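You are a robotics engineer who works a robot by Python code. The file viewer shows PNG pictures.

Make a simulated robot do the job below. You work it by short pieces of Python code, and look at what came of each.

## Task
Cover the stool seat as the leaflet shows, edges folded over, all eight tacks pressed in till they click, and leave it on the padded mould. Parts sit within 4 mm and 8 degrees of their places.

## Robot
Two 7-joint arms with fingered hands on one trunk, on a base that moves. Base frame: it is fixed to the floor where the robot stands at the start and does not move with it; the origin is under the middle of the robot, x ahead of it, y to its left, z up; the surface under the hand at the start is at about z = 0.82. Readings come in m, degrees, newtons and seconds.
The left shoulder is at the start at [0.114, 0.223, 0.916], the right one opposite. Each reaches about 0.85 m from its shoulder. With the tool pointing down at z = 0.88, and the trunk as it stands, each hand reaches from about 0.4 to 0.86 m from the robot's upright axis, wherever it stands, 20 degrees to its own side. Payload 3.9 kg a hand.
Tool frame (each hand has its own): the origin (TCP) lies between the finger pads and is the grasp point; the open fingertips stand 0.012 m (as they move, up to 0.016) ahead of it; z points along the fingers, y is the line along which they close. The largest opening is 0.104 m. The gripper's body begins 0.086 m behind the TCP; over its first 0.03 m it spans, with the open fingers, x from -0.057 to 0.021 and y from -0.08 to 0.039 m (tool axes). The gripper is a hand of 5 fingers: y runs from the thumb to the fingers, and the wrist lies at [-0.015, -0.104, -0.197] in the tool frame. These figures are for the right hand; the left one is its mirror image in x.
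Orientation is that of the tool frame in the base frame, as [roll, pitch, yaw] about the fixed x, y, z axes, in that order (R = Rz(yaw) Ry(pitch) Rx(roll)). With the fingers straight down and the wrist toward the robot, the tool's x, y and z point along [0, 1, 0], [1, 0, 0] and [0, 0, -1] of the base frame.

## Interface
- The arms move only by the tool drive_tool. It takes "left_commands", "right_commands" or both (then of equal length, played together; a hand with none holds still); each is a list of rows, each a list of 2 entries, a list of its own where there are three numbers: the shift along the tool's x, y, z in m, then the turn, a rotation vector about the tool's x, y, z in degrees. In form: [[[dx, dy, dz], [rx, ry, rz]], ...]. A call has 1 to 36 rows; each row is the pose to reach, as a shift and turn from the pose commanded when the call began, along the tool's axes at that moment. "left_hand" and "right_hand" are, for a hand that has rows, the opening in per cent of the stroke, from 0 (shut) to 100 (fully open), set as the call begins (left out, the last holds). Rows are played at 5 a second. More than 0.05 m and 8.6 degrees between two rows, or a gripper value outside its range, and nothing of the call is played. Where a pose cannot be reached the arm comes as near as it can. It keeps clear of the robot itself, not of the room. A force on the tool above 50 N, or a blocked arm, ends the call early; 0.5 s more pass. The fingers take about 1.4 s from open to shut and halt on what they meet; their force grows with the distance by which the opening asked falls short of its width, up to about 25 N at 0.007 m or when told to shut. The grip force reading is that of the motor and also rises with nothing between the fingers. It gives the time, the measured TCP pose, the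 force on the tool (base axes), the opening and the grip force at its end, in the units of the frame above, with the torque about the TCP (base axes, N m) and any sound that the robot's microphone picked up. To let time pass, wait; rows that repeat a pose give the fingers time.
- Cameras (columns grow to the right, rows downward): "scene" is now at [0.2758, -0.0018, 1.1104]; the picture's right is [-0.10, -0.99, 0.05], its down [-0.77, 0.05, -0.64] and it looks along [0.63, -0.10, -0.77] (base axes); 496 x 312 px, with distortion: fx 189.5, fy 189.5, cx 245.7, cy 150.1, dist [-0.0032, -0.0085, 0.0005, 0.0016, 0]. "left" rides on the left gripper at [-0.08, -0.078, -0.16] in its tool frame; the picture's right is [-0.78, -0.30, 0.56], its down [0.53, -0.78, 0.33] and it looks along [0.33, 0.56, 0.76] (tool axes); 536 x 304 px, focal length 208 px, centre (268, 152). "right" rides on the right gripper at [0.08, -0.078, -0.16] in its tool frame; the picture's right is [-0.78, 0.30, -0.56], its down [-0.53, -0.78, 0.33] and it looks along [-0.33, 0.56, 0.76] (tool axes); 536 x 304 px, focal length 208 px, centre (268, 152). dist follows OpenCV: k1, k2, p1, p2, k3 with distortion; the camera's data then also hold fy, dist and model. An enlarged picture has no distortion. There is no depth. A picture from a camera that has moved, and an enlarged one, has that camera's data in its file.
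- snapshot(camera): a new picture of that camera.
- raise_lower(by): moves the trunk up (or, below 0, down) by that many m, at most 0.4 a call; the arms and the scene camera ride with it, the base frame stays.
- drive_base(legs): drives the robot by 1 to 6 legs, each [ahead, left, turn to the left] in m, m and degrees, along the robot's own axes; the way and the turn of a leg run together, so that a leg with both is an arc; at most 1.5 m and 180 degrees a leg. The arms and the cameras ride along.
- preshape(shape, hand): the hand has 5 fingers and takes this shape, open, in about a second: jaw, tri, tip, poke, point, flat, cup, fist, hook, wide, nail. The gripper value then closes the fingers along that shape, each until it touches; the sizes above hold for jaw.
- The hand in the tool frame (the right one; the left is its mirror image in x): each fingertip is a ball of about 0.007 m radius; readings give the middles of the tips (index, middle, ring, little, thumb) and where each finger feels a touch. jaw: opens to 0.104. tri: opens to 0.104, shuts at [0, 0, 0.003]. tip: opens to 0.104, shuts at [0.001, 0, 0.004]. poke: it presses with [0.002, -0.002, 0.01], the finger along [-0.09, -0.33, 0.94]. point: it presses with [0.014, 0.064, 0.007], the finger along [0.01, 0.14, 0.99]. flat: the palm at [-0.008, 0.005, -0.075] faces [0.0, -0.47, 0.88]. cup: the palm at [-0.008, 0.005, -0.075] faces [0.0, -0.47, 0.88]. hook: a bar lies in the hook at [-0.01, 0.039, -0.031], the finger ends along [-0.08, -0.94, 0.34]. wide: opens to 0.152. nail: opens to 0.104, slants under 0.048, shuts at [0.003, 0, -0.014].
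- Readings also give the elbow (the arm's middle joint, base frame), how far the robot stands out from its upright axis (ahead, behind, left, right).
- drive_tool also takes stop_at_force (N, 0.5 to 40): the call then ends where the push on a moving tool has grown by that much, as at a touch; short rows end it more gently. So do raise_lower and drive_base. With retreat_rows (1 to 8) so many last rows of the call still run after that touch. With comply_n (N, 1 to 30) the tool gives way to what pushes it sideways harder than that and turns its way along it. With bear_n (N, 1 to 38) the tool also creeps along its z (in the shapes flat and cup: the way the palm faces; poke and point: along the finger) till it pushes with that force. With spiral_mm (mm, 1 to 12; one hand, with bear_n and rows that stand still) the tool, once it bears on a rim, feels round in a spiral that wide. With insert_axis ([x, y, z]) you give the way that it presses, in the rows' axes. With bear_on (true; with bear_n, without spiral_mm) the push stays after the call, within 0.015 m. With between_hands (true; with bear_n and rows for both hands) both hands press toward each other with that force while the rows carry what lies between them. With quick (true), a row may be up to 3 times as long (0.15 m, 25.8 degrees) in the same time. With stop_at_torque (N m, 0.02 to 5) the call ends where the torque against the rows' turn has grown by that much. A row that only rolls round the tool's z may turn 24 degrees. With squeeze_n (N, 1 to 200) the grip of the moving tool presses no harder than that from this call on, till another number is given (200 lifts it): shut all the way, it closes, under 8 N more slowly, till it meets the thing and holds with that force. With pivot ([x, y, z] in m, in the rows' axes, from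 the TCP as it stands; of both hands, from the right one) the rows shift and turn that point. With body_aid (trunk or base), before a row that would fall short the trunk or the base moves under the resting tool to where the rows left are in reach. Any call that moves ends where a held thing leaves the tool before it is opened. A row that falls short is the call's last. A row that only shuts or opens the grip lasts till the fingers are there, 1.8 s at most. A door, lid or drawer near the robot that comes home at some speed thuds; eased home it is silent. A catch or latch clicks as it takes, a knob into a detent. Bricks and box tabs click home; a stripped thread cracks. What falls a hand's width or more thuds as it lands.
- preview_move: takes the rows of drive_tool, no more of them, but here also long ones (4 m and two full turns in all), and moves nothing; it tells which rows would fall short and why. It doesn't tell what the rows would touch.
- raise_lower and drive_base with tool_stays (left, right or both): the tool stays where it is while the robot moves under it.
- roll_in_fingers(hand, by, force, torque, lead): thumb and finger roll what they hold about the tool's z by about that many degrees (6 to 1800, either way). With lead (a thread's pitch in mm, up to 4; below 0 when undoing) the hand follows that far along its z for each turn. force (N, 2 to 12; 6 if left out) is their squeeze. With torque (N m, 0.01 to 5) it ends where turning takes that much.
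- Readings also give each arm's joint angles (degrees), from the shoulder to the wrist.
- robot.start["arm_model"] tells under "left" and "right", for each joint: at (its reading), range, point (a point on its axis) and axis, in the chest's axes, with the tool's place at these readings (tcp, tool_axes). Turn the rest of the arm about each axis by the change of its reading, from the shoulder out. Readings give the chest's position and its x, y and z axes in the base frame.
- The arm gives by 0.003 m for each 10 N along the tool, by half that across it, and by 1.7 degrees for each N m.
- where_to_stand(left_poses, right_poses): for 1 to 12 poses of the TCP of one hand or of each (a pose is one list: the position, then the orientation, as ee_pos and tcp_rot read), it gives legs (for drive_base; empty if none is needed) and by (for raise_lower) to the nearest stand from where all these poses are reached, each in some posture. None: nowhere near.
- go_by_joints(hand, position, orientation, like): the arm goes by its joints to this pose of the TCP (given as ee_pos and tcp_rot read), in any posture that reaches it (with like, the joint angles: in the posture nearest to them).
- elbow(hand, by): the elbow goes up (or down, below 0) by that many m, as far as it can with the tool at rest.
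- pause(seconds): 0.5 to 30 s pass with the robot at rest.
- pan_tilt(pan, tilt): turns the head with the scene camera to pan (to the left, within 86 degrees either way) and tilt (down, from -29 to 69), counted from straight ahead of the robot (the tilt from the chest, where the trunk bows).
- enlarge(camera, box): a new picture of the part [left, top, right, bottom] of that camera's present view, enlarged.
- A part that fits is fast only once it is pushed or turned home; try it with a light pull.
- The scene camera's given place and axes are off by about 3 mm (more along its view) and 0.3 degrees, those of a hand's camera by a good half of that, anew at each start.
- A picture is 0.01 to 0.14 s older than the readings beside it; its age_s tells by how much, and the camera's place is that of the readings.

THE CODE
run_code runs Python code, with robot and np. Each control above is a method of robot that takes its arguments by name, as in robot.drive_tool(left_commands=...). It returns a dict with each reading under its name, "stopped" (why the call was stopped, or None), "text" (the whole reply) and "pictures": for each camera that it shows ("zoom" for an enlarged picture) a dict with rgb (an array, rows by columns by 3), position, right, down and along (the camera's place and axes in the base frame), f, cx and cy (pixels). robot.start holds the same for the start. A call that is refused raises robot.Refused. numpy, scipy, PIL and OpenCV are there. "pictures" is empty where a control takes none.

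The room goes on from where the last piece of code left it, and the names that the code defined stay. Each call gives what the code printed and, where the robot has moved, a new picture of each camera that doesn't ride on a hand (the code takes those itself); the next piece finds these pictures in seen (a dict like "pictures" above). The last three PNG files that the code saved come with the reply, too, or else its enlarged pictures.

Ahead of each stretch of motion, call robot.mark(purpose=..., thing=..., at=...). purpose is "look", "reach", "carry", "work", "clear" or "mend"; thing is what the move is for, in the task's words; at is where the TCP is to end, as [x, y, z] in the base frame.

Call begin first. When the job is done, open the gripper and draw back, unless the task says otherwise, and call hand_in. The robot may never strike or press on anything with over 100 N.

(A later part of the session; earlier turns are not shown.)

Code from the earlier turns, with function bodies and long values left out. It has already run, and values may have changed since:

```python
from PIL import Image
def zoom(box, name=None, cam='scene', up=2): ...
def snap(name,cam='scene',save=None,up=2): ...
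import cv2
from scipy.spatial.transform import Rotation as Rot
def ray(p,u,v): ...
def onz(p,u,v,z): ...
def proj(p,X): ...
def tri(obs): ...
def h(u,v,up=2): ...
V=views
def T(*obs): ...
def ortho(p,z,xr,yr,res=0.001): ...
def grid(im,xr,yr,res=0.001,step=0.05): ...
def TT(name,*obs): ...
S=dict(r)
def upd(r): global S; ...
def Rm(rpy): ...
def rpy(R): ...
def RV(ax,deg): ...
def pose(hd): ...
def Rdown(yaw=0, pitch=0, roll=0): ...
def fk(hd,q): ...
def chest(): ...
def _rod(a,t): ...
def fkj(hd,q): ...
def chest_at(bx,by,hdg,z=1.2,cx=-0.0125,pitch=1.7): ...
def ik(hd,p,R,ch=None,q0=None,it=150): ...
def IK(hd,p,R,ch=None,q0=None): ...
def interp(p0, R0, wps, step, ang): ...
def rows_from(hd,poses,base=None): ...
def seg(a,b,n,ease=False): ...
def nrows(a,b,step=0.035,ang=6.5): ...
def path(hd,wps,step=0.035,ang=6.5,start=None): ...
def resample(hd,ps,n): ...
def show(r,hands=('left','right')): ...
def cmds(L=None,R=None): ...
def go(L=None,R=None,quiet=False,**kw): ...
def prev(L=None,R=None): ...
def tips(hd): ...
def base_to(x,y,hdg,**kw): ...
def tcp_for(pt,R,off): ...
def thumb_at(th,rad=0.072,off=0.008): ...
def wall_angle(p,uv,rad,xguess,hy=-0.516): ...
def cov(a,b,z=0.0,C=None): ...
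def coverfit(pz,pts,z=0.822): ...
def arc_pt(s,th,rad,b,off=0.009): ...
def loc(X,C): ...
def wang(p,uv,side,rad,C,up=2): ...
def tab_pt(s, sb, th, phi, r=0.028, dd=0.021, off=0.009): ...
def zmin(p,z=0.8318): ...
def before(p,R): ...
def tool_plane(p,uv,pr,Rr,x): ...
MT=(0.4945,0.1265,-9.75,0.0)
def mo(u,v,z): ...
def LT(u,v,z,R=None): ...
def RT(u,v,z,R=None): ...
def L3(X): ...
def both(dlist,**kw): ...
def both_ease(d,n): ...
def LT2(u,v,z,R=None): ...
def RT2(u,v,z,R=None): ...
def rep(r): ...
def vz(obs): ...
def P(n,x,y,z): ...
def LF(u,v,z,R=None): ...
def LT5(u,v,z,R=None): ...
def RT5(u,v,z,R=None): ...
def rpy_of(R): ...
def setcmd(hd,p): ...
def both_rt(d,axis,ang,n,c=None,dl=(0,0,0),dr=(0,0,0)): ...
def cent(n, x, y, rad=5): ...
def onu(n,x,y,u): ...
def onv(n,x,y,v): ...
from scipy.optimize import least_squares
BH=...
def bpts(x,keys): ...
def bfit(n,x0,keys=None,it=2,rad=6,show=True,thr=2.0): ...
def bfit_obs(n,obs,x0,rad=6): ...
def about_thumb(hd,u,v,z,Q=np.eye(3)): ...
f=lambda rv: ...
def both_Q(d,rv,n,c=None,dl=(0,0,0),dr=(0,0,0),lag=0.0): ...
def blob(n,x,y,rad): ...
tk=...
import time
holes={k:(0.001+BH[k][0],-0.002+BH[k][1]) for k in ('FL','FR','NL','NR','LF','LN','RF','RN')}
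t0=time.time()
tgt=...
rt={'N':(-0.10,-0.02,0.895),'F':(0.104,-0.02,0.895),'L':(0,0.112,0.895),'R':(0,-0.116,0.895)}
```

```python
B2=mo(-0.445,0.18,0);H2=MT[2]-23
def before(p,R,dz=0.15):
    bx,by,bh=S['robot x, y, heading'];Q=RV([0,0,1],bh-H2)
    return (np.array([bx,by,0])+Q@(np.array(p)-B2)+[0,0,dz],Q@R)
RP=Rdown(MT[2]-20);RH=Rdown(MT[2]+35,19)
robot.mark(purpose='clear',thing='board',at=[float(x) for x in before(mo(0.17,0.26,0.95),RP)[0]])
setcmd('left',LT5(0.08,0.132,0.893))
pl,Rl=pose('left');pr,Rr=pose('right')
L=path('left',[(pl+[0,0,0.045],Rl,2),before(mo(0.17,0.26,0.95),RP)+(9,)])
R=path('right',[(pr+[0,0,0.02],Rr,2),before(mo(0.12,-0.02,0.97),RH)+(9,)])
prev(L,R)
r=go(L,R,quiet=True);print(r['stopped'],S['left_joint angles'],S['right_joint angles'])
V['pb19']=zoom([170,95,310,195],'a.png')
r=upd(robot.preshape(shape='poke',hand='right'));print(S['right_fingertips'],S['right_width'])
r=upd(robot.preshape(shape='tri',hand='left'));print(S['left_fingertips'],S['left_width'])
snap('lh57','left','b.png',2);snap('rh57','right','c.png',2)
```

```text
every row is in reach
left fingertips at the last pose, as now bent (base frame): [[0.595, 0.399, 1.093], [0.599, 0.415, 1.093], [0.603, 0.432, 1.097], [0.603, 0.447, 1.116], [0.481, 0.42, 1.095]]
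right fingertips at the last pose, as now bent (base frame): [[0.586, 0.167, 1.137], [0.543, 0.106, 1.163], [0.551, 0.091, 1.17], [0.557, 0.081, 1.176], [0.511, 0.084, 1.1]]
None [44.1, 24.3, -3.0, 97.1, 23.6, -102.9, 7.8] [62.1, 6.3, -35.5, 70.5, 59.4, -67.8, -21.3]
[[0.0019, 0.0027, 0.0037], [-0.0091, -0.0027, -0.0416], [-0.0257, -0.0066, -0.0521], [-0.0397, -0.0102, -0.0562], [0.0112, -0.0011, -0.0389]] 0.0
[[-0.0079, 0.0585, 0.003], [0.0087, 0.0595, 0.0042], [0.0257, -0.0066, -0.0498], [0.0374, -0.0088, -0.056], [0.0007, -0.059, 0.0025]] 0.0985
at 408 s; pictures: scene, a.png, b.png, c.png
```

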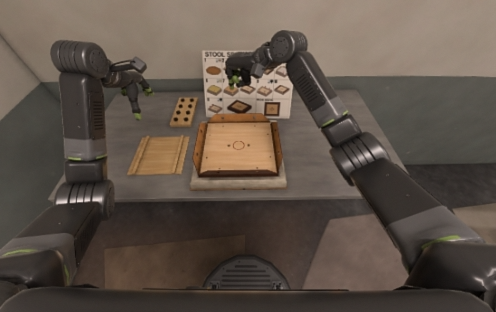

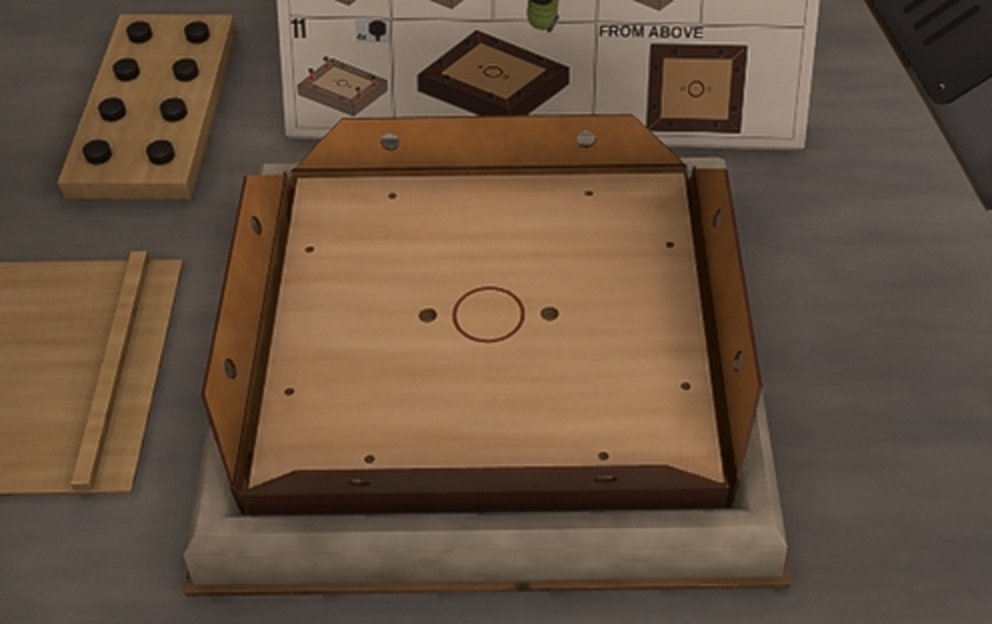

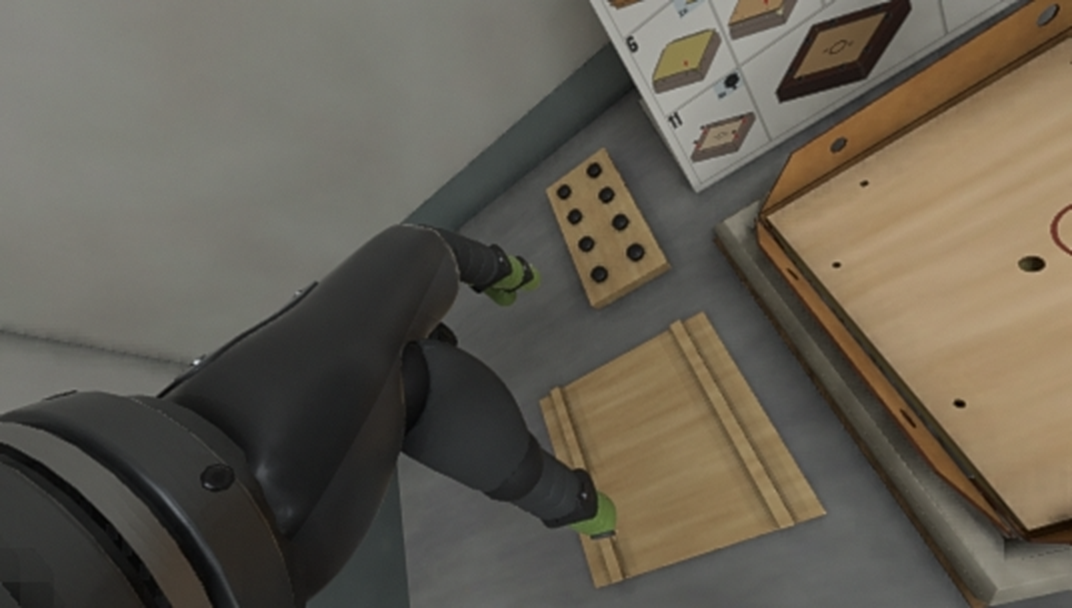

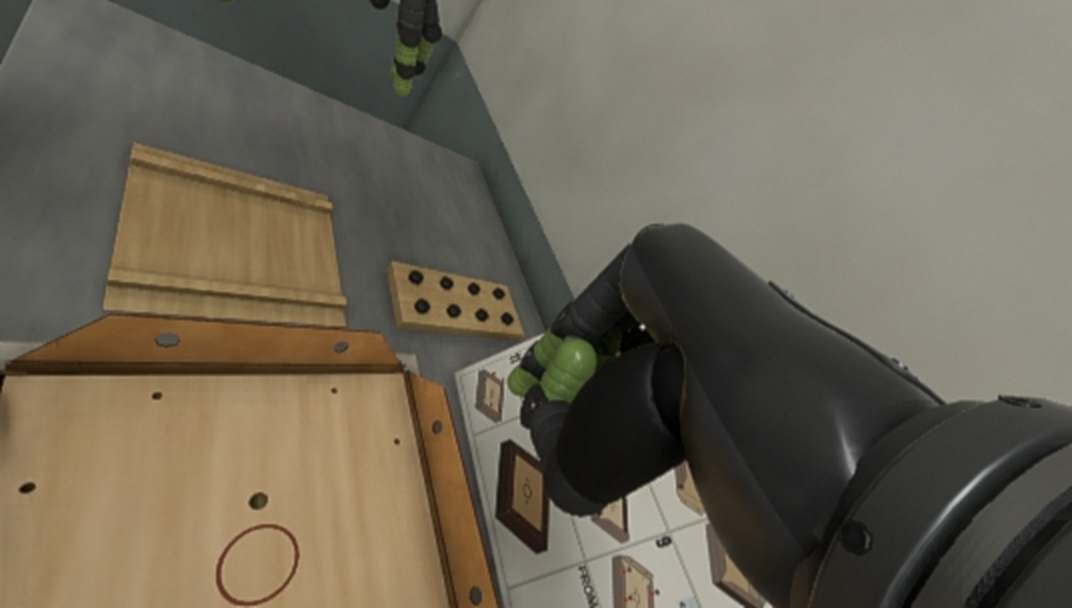

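```python
V['tl']=zoom([255,68,355,158],'a.png','left')
V['tr']=zoom([185,122,275,176],'b.png','right')
V['ts']=zoom([160,92,210,130],'c.png')
from scipy import ndimage as ndi
def heads(n,thr=0.42,amin=150):
    im=V[n]['rgb'].astype(float);r_=ndi.gaussian_filter(im[...,0]-0.6*im[...,2],0.7);g=ndi.gaussian_filter(im.max(2),0.7)
    wood=np.percentile(g[r_>np.percentile(r_,85)],50)
    m=ndi.binary_fill_holes(ndi.binary_closing(g<thr*wood+8,iterations=1));lab,k=ndi.label(m);out=[]
    for i in range(1,k+1):
        ys,xs=np.nonzero(lab==i)
        if amin<len(xs)<6000 and xs.min()>0 and ys.min()>0 and xs.max()<im.shape[1]-1 and ys.max()<im.shape[0]-1:
            hull=cv2.convexHull(np.c_[xs,ys].astype(np.int32));Mm=cv2.moments(hull);out.append((Mm['m10']/Mm['m00'],Mm['m01']/Mm['m00'],Mm['m00']))
    return np.array(out)
TK={c+str(i):np.array([0.2+0.051*i,v0-0.001*i,0.8475]) for c,v0 in (('R',0.257),('L',0.307)) for i in range(4)}
HD={n:heads(n) for n in ('tl','tr','ts')}
for k,X in TK.items():
    ob=[]
    for n in HD:
        q=proj(V[n],mo(*X))[0];d=np.linalg.norm(HD[n][:,:2]-q,axis=1);i=d.argmin()
        if d[i]<25: ob.append((V[n],*HD[n][i,:2]))
    a=tri(ob);b=tri(ob[:2]);print(k,len(ob),np.round(L3(a[0]),4),a[1],'hands',np.round(L3(b[0]),4),b[1],[np.round(L3(onz(o[0],o[1],o[2],0.8475))[:2],4).tolist() for o in ob])
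```

```text
R0 3 [0.1973 0.2548 0.8511] [0.0008, 0.0019, 0.002] hands [0.1987 0.256  0.8474] [0.0007, 0.0007] [[0.1994, 0.256], [0.1978, 0.2556], [0.2042, 0.2572]]
R1 3 [0.2461 0.2533 0.8517] [0.0011, 0.002, 0.0024] hands [0.2478 0.2546 0.8477] [0.0005, 0.0005] [[0.2487, 0.2547], [0.2473, 0.2545], [0.2548, 0.2561]]
R2 3 [0.295  0.2519 0.8522] [0.0013, 0.0021, 0.0028] hands [0.297  0.2532 0.8481] [0.0005, 0.0005] [[0.2982, 0.2533], [0.2969, 0.2534], [0.3055, 0.2548]]
R3 3 [0.3438 0.2504 0.8525] [0.0015, 0.0022, 0.0032] hands [0.3459 0.2517 0.8484] [0.0004, 0.0004] [[0.3474, 0.2519], [0.3463, 0.2522], [0.356, 0.2536]]
L0 3 [0.1982 0.3037 0.8515] [0.0005, 0.0021, 0.002] hands [0.1996 0.3049 0.8479] [0.0007, 0.0007] [[0.2007, 0.3051], [0.199, 0.305], [0.2056, 0.3072]]
L1 3 [0.2469 0.3021 0.8522] [0.0008, 0.0021, 0.0024] hands [0.2486 0.3035 0.8483] [0.0006, 0.0006] [[0.25, 0.3038], [0.2485, 0.3039], [0.2562, 0.306]]
L2 3 [0.2958 0.3007 0.8526] [0.001, 0.0022, 0.0027] hands [0.2977 0.3021 0.8486] [0.0006, 0.0006] [[0.2995, 0.3024], [0.298, 0.3027], [0.3067, 0.3048]]
L3 3 [0.3444 0.2991 0.8532] [0.0013, 0.0023, 0.0031] hands [0.3465 0.3006 0.8491] [0.0005, 0.0005] [[0.3489, 0.301], [0.3475, 0.3017], [0.3573, 0.3035]]
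at 408 s; pictures: a.png, b.png, c.png
```

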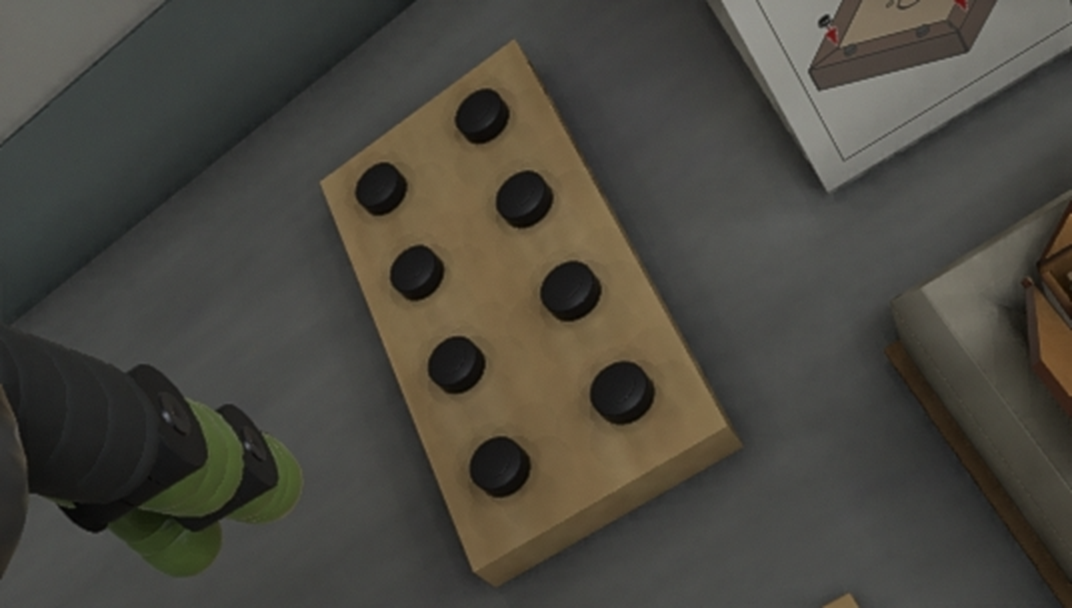

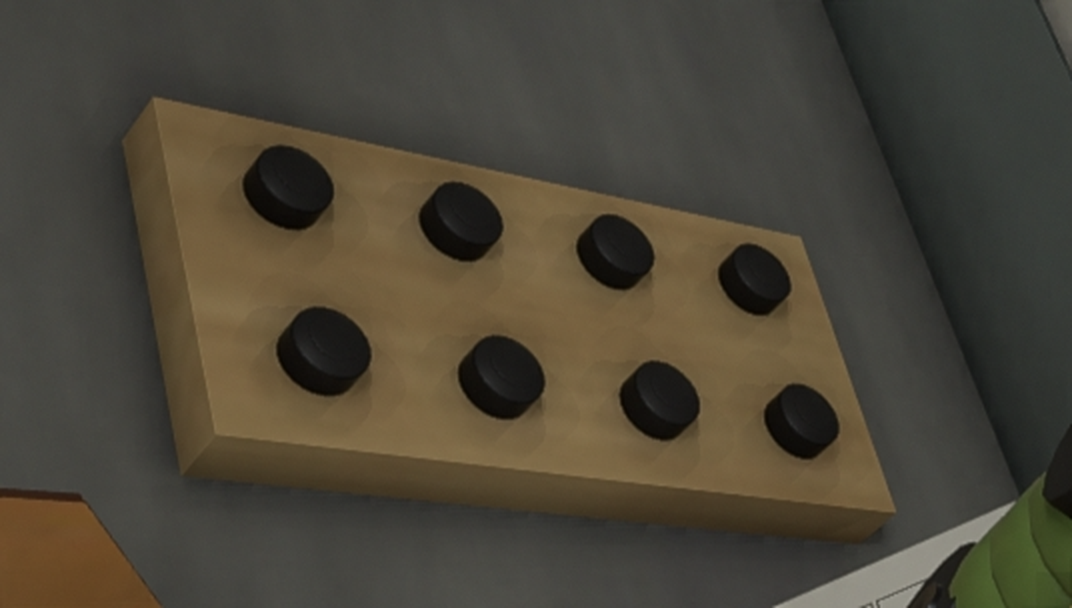

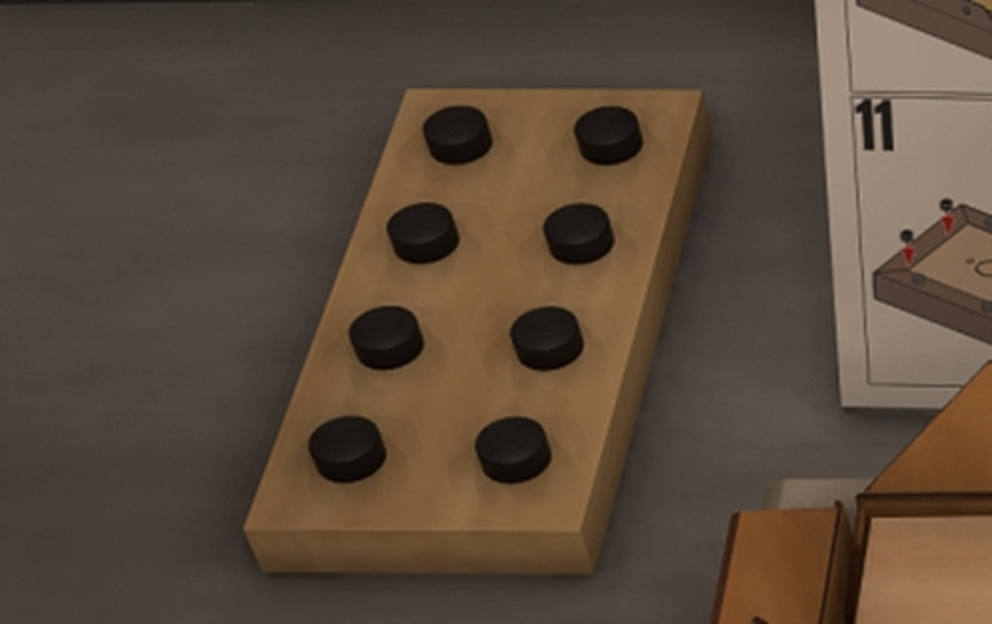

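```python
for nm,ob in (('top NR',[('tl',725,428,2),('tr',216,434,2)]),('foot NR',[('tl',741,447,2),('tr',182,473,2)]),('top NL',[('tl',473,570,2),('tr',154,97,2)]),('foot NL',[('tl',496,586,2),('tr',123,141,2)]),('top FR',[('tl',515,40,2),('tr',894,511,2)]),('top FL',[('tl',321,183,2),('tr',802,237,2)])):
    a=T(*ob);print(nm,np.round(L3(a[0]),4),a[1])
f0=P('ts',594,574,0.82);print('scene foot',f0,'top',onu('ts',582,533,f0[0]),'head width',P('ts',475,450,0.8475),P('ts',551,450,0.8475))
c0=P('ts',513,450,0.8475);print(c0,[onu('ts',513,y,c0[0]-0.01).tolist() for y in (466,483)])
robot.mark(purpose='reach',thing='far flap of the cover',at=[float(x) for x in mo(0.16,-0.02,0.915)])
r=base_to(B2[0],B2[1],H2)
r=upd(robot.raise_lower(by=-0.15));print(r['stopped'],S['chest position'],S['trunk travel left (down, up)'])
for hd in ('left','right'): print(hd,np.round(L3(pose(hd)[0]),4),S[hd+'_tcp_rot'],S[hd+'_joint angles'])
snap('s1','scene','a.png',2);snap('lh58','left','b.png',2);snap('rh58','right','c.png',2)
```

```text
top NR [0.1696 0.2333 0.8414] [0.0003, 0.0003]
foot NR [0.1694 0.2331 0.8252] [0.0005, 0.0005]
top NL [0.171  0.3299 0.8443] [0.0009, 0.0009]
foot NL [0.1709 0.3296 0.8268] [0.0009, 0.0009]
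top FR [0.3732 0.2264 0.8453] [0.0002, 0.0002]
top FL [0.3761 0.3239 0.8455] [0.0002, 0.0002]
scene foot [0.1793 0.2353 0.82  ] top [0.1793 0.2349 0.837 ] head width [0.2046 0.2687 0.8475] [0.2041 0.2458 0.8475]
[0.2043 0.2572 0.8475] [[0.1943, 0.2547, 0.8503], [0.1943, 0.2564, 0.8435]]
base [0.081, 0.3792, -32.0] None
None [0.0715, 0.3686, 1.1256] [-0.237, 0.155]
left [0.1748 0.2683 0.9493] [179.8, 0.0, 60.7] [45.3, 28.9, -2.1, 104.4, 29.0, -104.8, 11.4]
right [ 0.1211 -0.0147  0.9702] [161.2, -0.2, 116.1] [63.5, 6.5, -34.0, 79.8, 55.4, -71.7, -15.8]
at 412 s; pictures: scene, a.png, b.png, c.png
```

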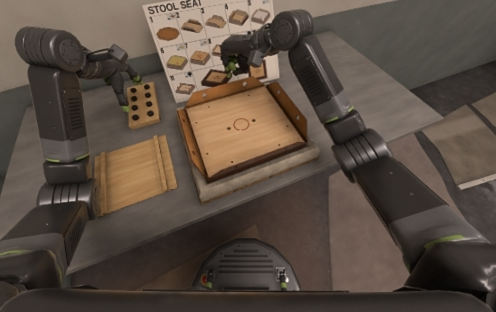

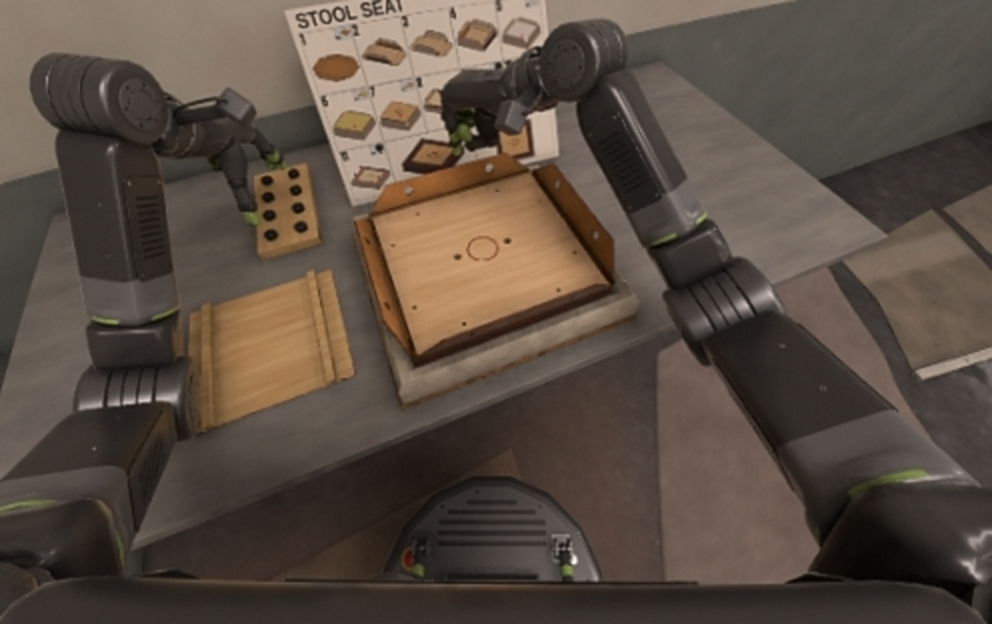

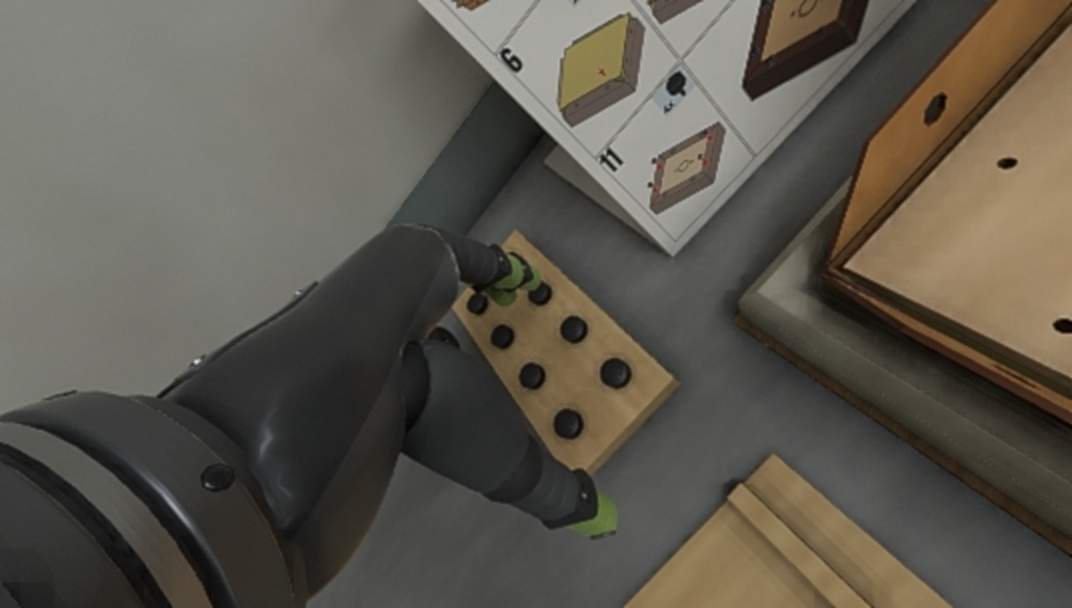

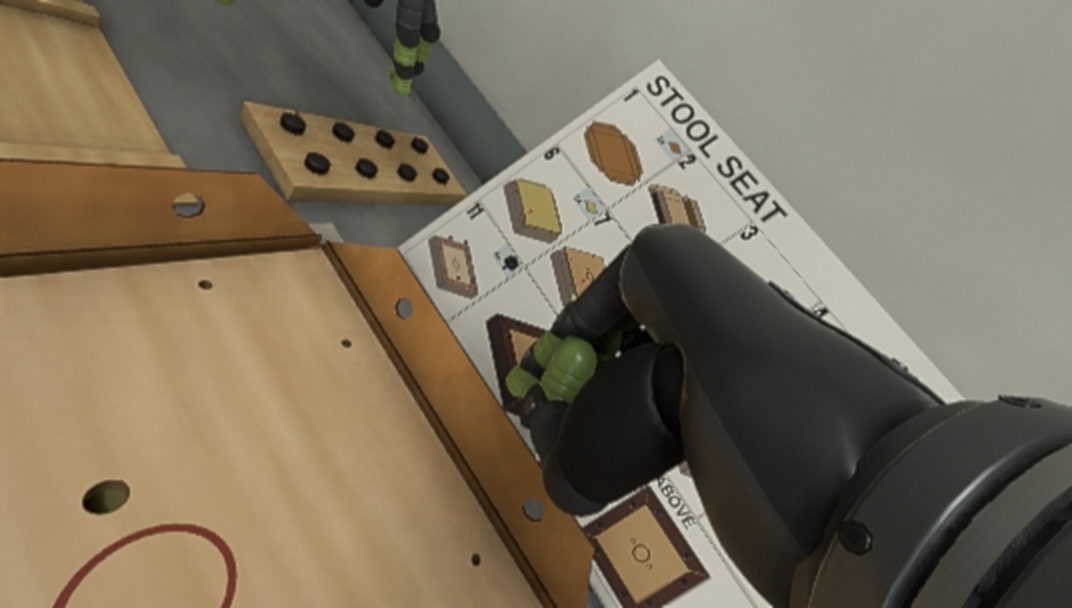

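```python
V['tr2']=zoom([115,45,204,105],'a.png','right')
V['tl2']=zoom([260,165,349,235],'b.png','left')
V['ts2']=zoom([120,78,170,132],'c.png')
```

```text
at 412 s; pictures: a.png, b.png, c.png
```

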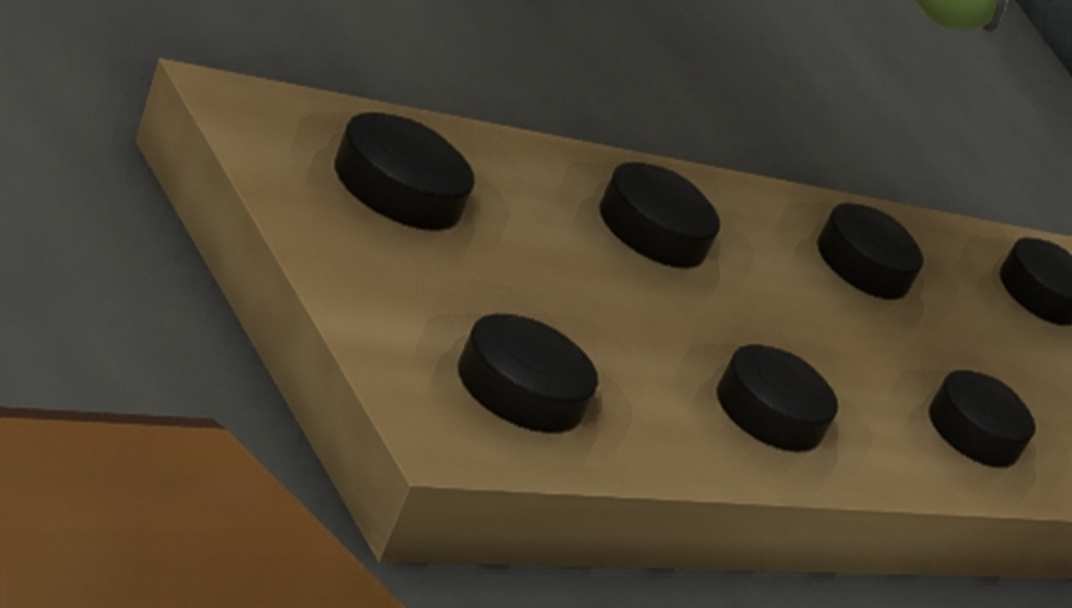

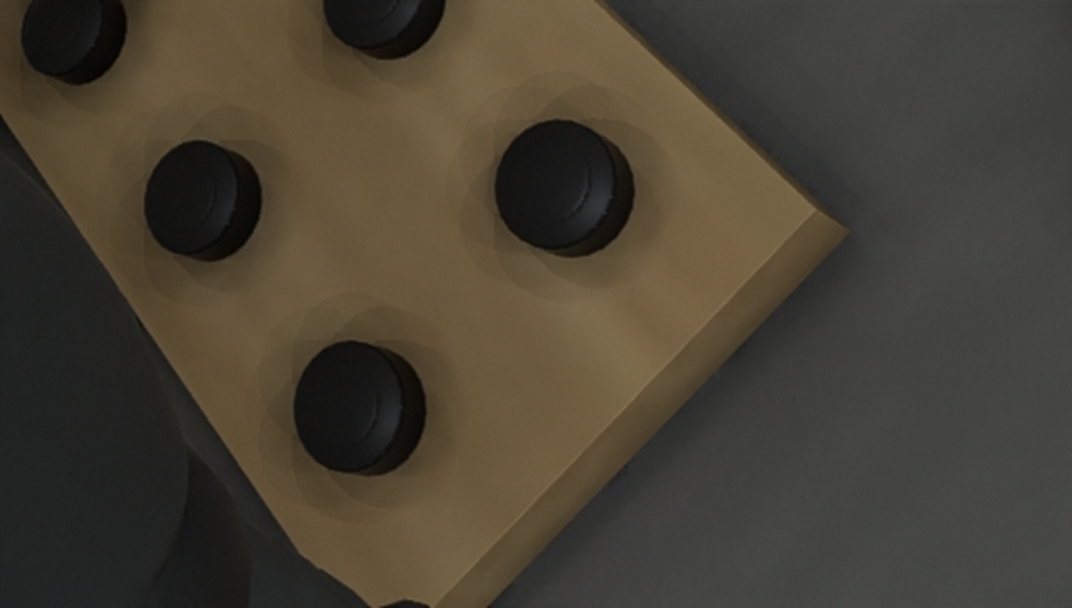

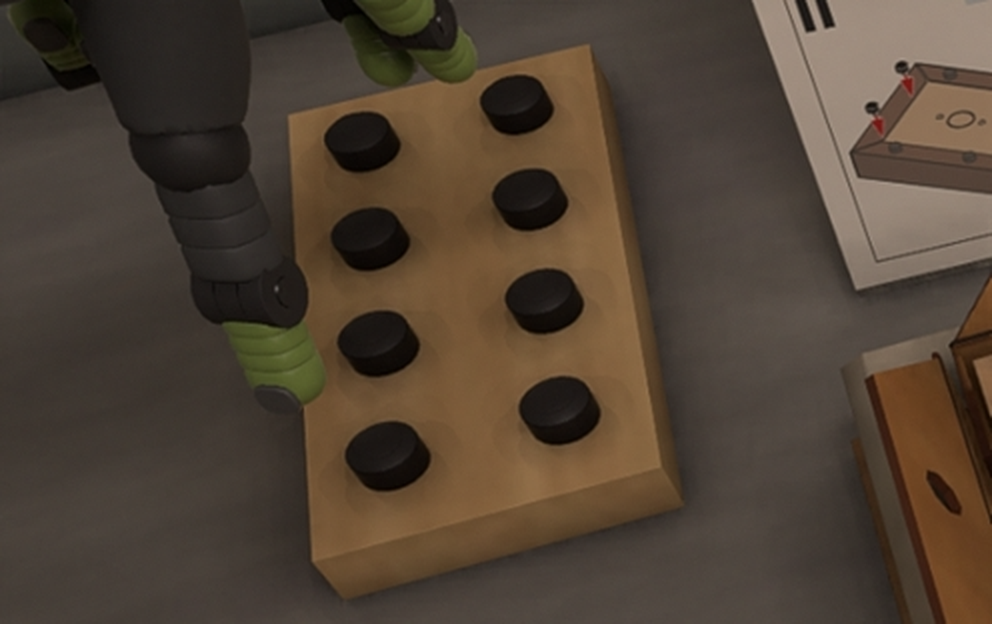

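```python
V['pb20']=zoom([175,70,315,185],'a.png')
camof=lambda n: 'l' if n.startswith(('lh','tl')) else 'r' if n.startswith(('rh','tr')) else 's'
def corr(p,c):
    Rc=np.array([p['right'],p['down'],p['along']]).T;Rn=Rc@Rot.from_rotvec(np.radians(c[3:])).as_matrix()
    q=dict(p);q['position']=np.array(p['position'])+Rc@c[:3];q['right'],q['down'],q['along']=Rn.T;return q
def hole_c(n,q,rpx):
    # centre of a hole outline: region that differs from the surrounding wood
    im=V[n]['rgb'].astype(float).sum(2);rad=int(np.ceil(rpx*1.6+2));cx,cy=q
    for it in range(3):
        x0,y0=int(round(cx)),int(round(cy))
        if x0-rad<0 or y0-rad<0 or x0+rad>=im.shape[1] or y0+rad>=im.shape[0]: return None
        xs=np.arange(x0-rad,x0+rad+1);ys=np.arange(y0-rad,y0+rad+1);w=im[np.ix_(ys,xs)];ring=np.r_[w[0],w[-1],w[:,0],w[:,-1]];bg=np.median(ring)
        d=np.clip(((bg-w)/bg-0.08)/0.3,0,1)
        if d.sum()<1: return None
        cx=(d.sum(0)@xs)/d.sum();cy=(d.sum(1)@ys)/d.sum()
    if ring.std()/bg>0.06 or d.sum()>np.pi*(rpx+1)**2*1.5: return None
    return np.array([cx,cy])
OB=[]
sets={'A':([0,0.3385,0.848,0,0,0.2],['pb1','lh39','rh39','pb2','lh40','rh40']),'B':([0.001,-0.002,0.881,0,0,0],['lh56','rh56','pb18']),'C':([0.001,-0.003,0.881,0,0,0],['pb19','lh57','rh57','lh58','rh58','pb20'])}
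for s,(x,ns) in sets.items():
    for n in ns:
        got=[]
        for k in BH:
            X=bpts(np.array(x)+([0.005,0,0,0,0,0] if camof(n)=='s' else 0),[k])[0];dist=(X-V[n]['position'])@V[n]['along']
            if dist<0.03: continue
            q=hole_c(n,proj(V[n],X)[0],V[n]['f']*(0.0055 if k[0]=='V' else 0.003)/dist)
            if q is not None: OB.append((n,s,k,q));got.append(k)
        print(n,got)
cor={'tl':{'tNR':(725,428),'fNR':(741,447),'tNL':(473,570),'fNL':(496,586),'tFR':(515,40),'tFL':(321,183)},
'tr':{'tNR':(216,434),'fNR':(182,473),'tNL':(154,97),'fNL':(123,141),'tFR':(894,511),'tFL':(802,237)},
'ts':{'tNR':(582,533),'fNR':(594,574),'tNL':(244,530),'fNL':(266,572),'tFR':(702,90),'tFL':(407,89)},
'tr2':{'tNR':(411,487),'fNR':(380,561),'tNL':(160,58),'fNL':(136,139)},
'tl2':{'tNR':(815,208),'fNR':(849,231)},
'ts2':{'tNR':(661,467),'fNR':(683,504),'tNL':(313,561),'fNL':(346,601),'tFR':(589,45),'tFL':(289,115)}}
for n,d in cor.items():
    for k,q in d.items(): OB.append((n,'H',k,np.array(h(*q))))
for n in ('tl','tr','ts','tr2','tl2','ts2'):
    hd_=heads(n)
    for k,X in TK.items():
        q=proj(V[n],mo(X[0],X[1],0.845))[0];d=np.linalg.norm(hd_[:,:2]-q,axis=1);i=d.argmin()
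        if d[i]<22: OB.append((n,'T',k,hd_[i,:2]))
print(len(OB))
```

```text
pb1 ['NL', 'NR', 'FL', 'LN', 'LF', 'RN', 'RF', 'VL', 'VR']
lh39 ['NL', 'NR', 'FL', 'LN', 'LF', 'VL']
rh39 ['NL', 'NR', 'FL', 'FR', 'RN', 'RF', 'VR']
pb2 ['NL', 'NR', 'LN', 'RN', 'VL', 'VR']
lh40 ['NL', 'NR', 'LN']
rh40 ['NL', 'NR', 'RN']
lh56 ['FL', 'LF', 'VL']
rh56 ['NL', 'NR', 'FL', 'RN', 'VR']
pb18 ['FL', 'FR', 'LN', 'RN', 'VL', 'VR']
pb19 ['LN', 'LF', 'VL', 'VR']
lh57 ['FL', 'LN', 'LF', 'VL']
rh57 ['NL', 'FL', 'LN', 'LF', 'VL']
lh58 ['FL']
rh58 ['FL', 'LF', 'VL']
pb20 ['NL', 'FL', 'LN', 'LF', 'VL', 'VR']
145
at 412 s; pictures: a.png
```

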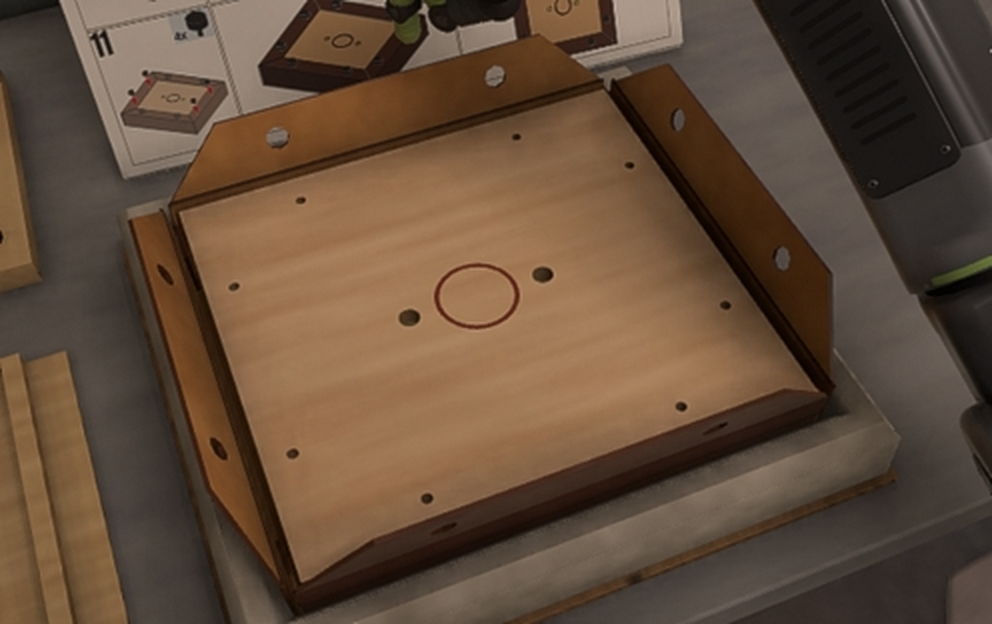

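```python
names=sorted({o[0] for o in OB})
def model(x):
    cam={c:x[6*i:6*i+6] for i,c in enumerate('lrs')};i=18
    pat=x[i:i+5];i+=5
    B={s:x[i+4*j:i+4*j+4] for j,s in enumerate('ABC')};i+=12
    Hh=x[i:i+6];i+=6   # u,v,yaw,half len,half wid,top z
    Tt=x[i:i+6];i+=6   # du,dv,z,pitch u,pitch v,-
    vw={n:x[i+6*j:i+6*j+6] for j,n in enumerate(names)}
    return cam,pat,B,Hh,Tt,vw
def pt(x,s,k,m=None):
    cam,pat,B,Hh,Tt,vw=m or model(x)
    if s in B:
        a,b=np.sign(BH[k]);loc_=(0,b*pat[4]) if k[0]=='V' else (a*pat[0],b*pat[1]) if k[0] in 'NF' else (a*pat[2],b*pat[3])
        u,v,z,yw=B[s];w=RV([0,0,1],yw)@np.array([*loc_,0]);return mo(u+w[0],v+w[1],z)
    if s=='H':
        w=RV([0,0,1],Hh[2])@np.array([Hh[3]*(1 if k[1]=='F' else -1),Hh[4]*(1 if k[2]=='L' else -1),0]);return mo(Hh[0]+w[0],Hh[1]+w[1],Hh[5] if k[0]=='t' else 0.82)
    w=RV([0,0,1],Hh[2])@np.array([Tt[0]+(int(k[1])-1.5)*Tt[3],Tt[1]+(0.5 if k[0]=='L' else -0.5)*Tt[4],0]);return mo(Hh[0]+w[0],Hh[1]+w[1],Tt[2])
def resid(x,full=True):
    m=model(x);cam,vw=m[0],m[5];C={n:corr(V[n],cam[camof(n)]+vw[n]) for n in names};r=[]
    for n,s,k,q in OB: r+=list((proj(C[n],pt(x,s,k,m))[0]-q)/(0.35 if s in 'ABC' else 0.7))
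    if full:
        for c in 'lrs': r+=list(cam[c]/(np.array([0.0018]*3+[0.18]*3) if c!='s' else np.array([0.003,0.003,0.005]+[0.3]*3)))
        for n in names: r+=list(vw[n]/np.array([0.0004]*3+[0.08]*3))
        r+=[m[4][0]/0.001,m[4][1]/0.001,m[4][5]]
    return np.array(r)
x0=np.r_[np.zeros(18),0.11,0.07,0.06,0.124,0.04,0,0.3385,0.848,0.2,0.001,-0.002,0.881,0,0.001,-0.003,0.881,0,0.273,0.278,-1.7,0.103,0.049,0.837,0,0,0.843,0.05,0.05,0,np.zeros(6*len(names))]
xs=np.r_[([1e-3]*3+[0.1]*3)*3,[1e-3]*5,([1e-3]*3+[0.1])*3,1e-3,1e-3,0.1,1e-3,1e-3,1e-3,[1e-3]*6,([1e-3]*3+[0.1]*3)*len(names)]
t0=time.time();sol=least_squares(resid,x0,x_scale=xs,loss='soft_l1',max_nfev=12);print(time.time()-t0,sol.cost)
cam,pat,B,Hh,Tt,vw=model(sol.x)
for c in cam: print(c,np.round(cam[c][:3]*1000,1),np.round(cam[c][3:],2))
print('pat',pat.round(4));print({s:b.round(4).tolist() for s,b in B.items()});print('holder',Hh.round(4),'tacks',Tt.round(4))
rr=resid(sol.x,False).reshape(-1,2);print({n:round(float(np.sqrt(np.mean([r@r for r,o in zip(rr,OB) if o[0]==n]))),1) for n in names})
CAM={c:cam[c].copy() for c in cam}
TK={k:L3(pt(sol.x,'T',k)) for k in TK};print({k:v.round(4).tolist() for k,v in TK.items()})
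```

```text
27.330384969711304 105.9678334363432
l [ 0.4  0.8 -1.4] [-0.09  0.06  0.03]
r [0.2 0.9 0.7] [-0.12 -0.01  0.03]
s [-0.1  0.6  1.1] [-0.25  0.01 -0.01]
pat [0.1102 0.0699 0.0599 0.1236 0.04  ]
{'A': [0.0005, 0.3389, 0.8468, 0.1618], 'B': [0.001, -0.0026, 0.8809, 0.012], 'C': [0.001, -0.0028, 0.881, -0.0001]}
holder [ 0.2752  0.2795 -1.6408  0.1041  0.0496  0.8381] tacks [0.     0.0001 0.8423 0.0498 0.0498 0.    ]
{'lh39': 1.2, 'lh40': 0.7, 'lh56': 0.8, 'lh57': 0.7, 'lh58': 1.9, 'pb1': 0.7, 'pb18': 1.3, 'pb19': 0.5, 'pb2': 1.8, 'pb20': 1.0, 'rh39': 0.5, 'rh40': 0.5, 'rh56': 0.5, 'rh57': 0.9, 'rh58': 0.4, 'tl': 0.8, 'tl2': 8.2, 'tr': 1.1, 'tr2': 2.1, 'ts': 1.3, 'ts2': 1.2}
{'R0': [0.1999, 0.2569, 0.8423], 'R1': [0.2496, 0.2554, 0.8423], 'R2': [0.2994, 0.254, 0.8423], 'R3': [0.3492, 0.2526, 0.8423], 'L0': [0.2013, 0.3067, 0.8423], 'L1': [0.2511, 0.3053, 0.8423], 'L2': [0.3009, 0.3038, 0.8423], 'L3': [0.3506, 0.3024, 0.8423]}
at 412 s; pictures: none, as the robot has not moved
```

```python
def CV(n): return corr(V[n],CAM[camof(n)])
def cyl(c,r,hh,n=48):
    a=np.linspace(0,2*np.pi,n,endpoint=False);ring=np.c_[r*np.cos(a),r*np.sin(a),np.zeros(n)]
    return np.array(c)+ring+[0,0,hh],np.array(c)+ring-[0,0,hh]
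ims=[]
for n,k in (('tr2','R0'),('ts2','R0'),('tl2','R0')):
    C=corr(V[n],CAM[camof(n)]+vw[n]);s=8
    q=proj(C,mo(*TK[k]))[0];x0_,y0_=int(q[0])-45,int(q[1])-40
    im=np.clip((V[n]['rgb'][y0_:y0_+80,x0_:x0_+90].astype(float)/255)**0.6*255,0,255).astype(np.uint8);im=cv2.resize(im,None,fx=s,fy=s,interpolation=cv2.INTER_CUBIC)
    for ring in cyl(mo(*TK[k]),0.011,0.004):
        for p_ in proj(C,ring): cv2.circle(im,(int((p_[0]-x0_+0.5)*s),int((p_[1]-y0_+0.5)*s)),2,(255,0,0),-1)
    ims.append(im)
Image.fromarray(np.hstack(ims[:2])).save('a.png');Image.fromarray(ims[2]).save('b.png')
```

```text
at 412 s; pictures: a.png, b.png
```

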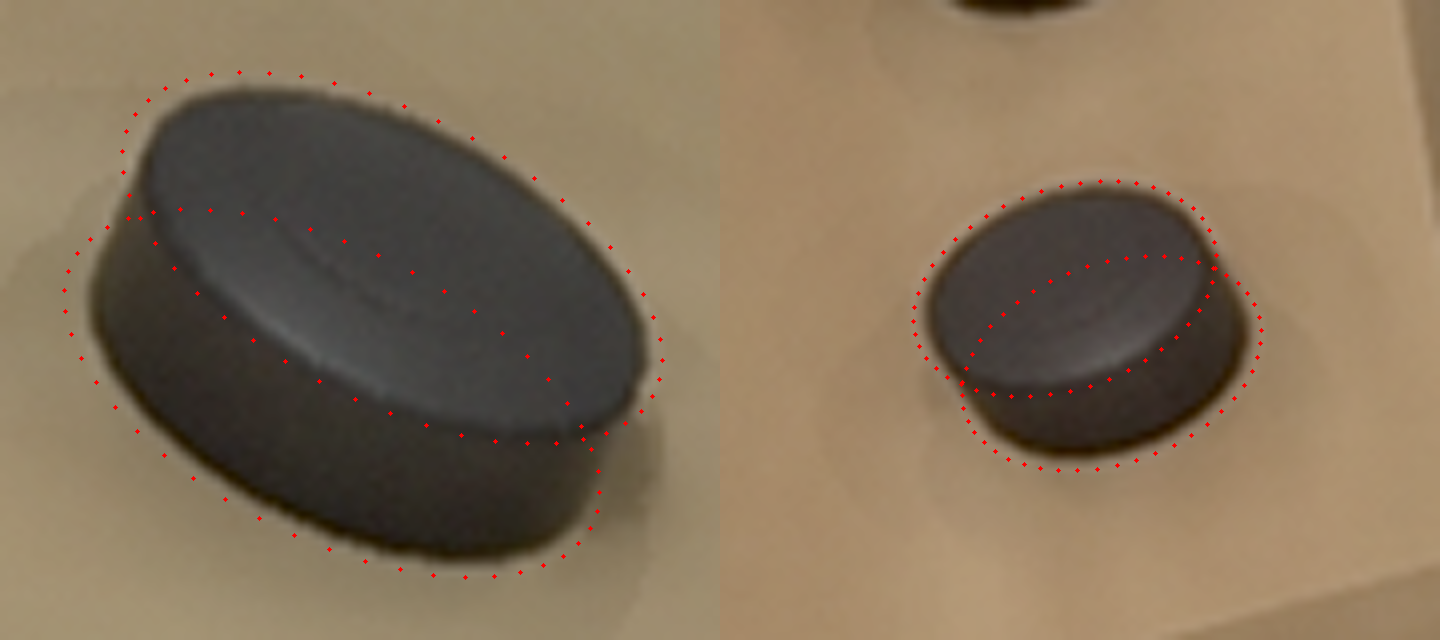

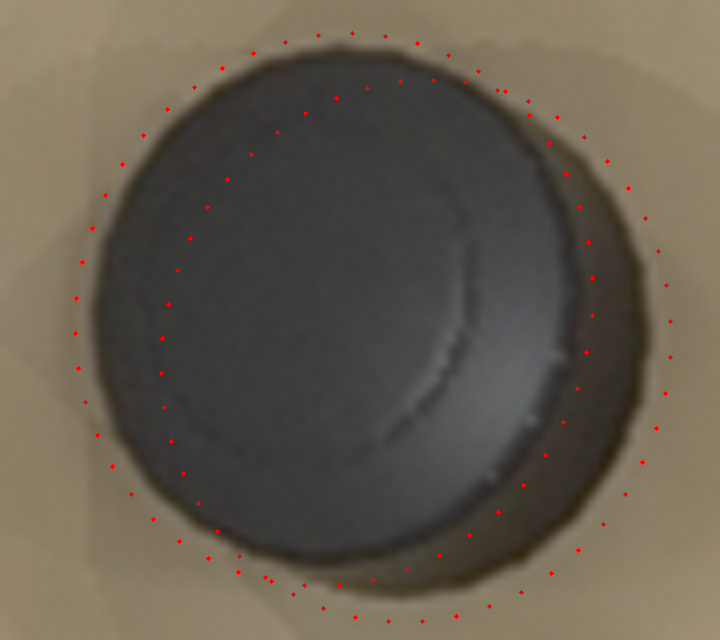

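```python
PK=np.array([0.0019,0.0027,0.0037])
def RK(u,v,z,R=None): R=RH if R is None else R; return (tcp_for(mo(u,v,z),R,PK),R)
def fold_pts(c,inw,ths,rho=0.028,off=0.0108,zc=0.884):
    out=[]
    for t in np.radians(ths):
        a=rho*np.sin(t)-off*np.cos(t);out.append((c[0]+inw[0]*a,c[1]+inw[1]*a,zc+rho*np.cos(t)+off*np.sin(t)))
    return out
robot.mark(purpose='work',thing='far flap of the cover',at=[float(x) for x in RK(0.105,-0.01,0.893)[0]])
wp=[RK(0.158,-0.01,0.945)+(2,),RK(0.163,-0.01,0.912)+(2,)]+[RK(*p)+(1,) for p in fold_pts((0.134,-0.01),(-1,0),[-12,5,22,40,57,72,84,91,95,95])]
R=path('right',wp)
L=path('left',[(mo(TK['R0'][0],TK['R0'][1],0.885),RP,8),(mo(TK['R0'][0],TK['R0'][1],0.866),RP,6)])
prev(L,R)
r=go(L,R,left_hand=32,quiet=True);rep(r);print(r['stopped'],S['left_fingertips'],S['left_width'])
V['pb21']=zoom([175,70,315,185],'a.png')
V['tl3']=zoom([235,135,335,245],'b.png','left')
snap('rh59','right','c.png',2)
```

```text
every row is in reach
left fingertips at the last pose, as now bent (base frame): [[0.78, 0.311, 0.861], [0.789, 0.326, 0.86], [0.74, 0.372, 0.919], [0.744, 0.382, 0.925], [0.681, 0.377, 0.862]]
right fingertips at the last pose, as now bent (base frame): [[0.594, 0.099, 0.891], [0.582, 0.081, 0.938], [0.583, 0.064, 0.944], [0.585, 0.05, 0.95], [0.577, 0.095, 0.932]]
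left idx [0.2186 0.2406 0.8595] th [0.1768 0.2661 0.8619] touch [] F [-0.6 -0.8 -0.2] w 0.0332 0.1
right idx [ 0.1049 -0.011   0.8936] th [ 0.0894 -0.0175  0.9345] touch [array([ 0.1041, -0.0113,  0.8882])] F [ 1.6 -0.5  2.9] w 0.0 0.1
None [[-0.0094, 0.0243, 0.0044], [0.0094, 0.0239, 0.0042], [0.0252, -0.0069, -0.0552], [0.0363, -0.0083, -0.0612], [0.0001, -0.0237, 0.002]] 0.0332
at 416 s; pictures: scene, a.png, b.png, c.png
```

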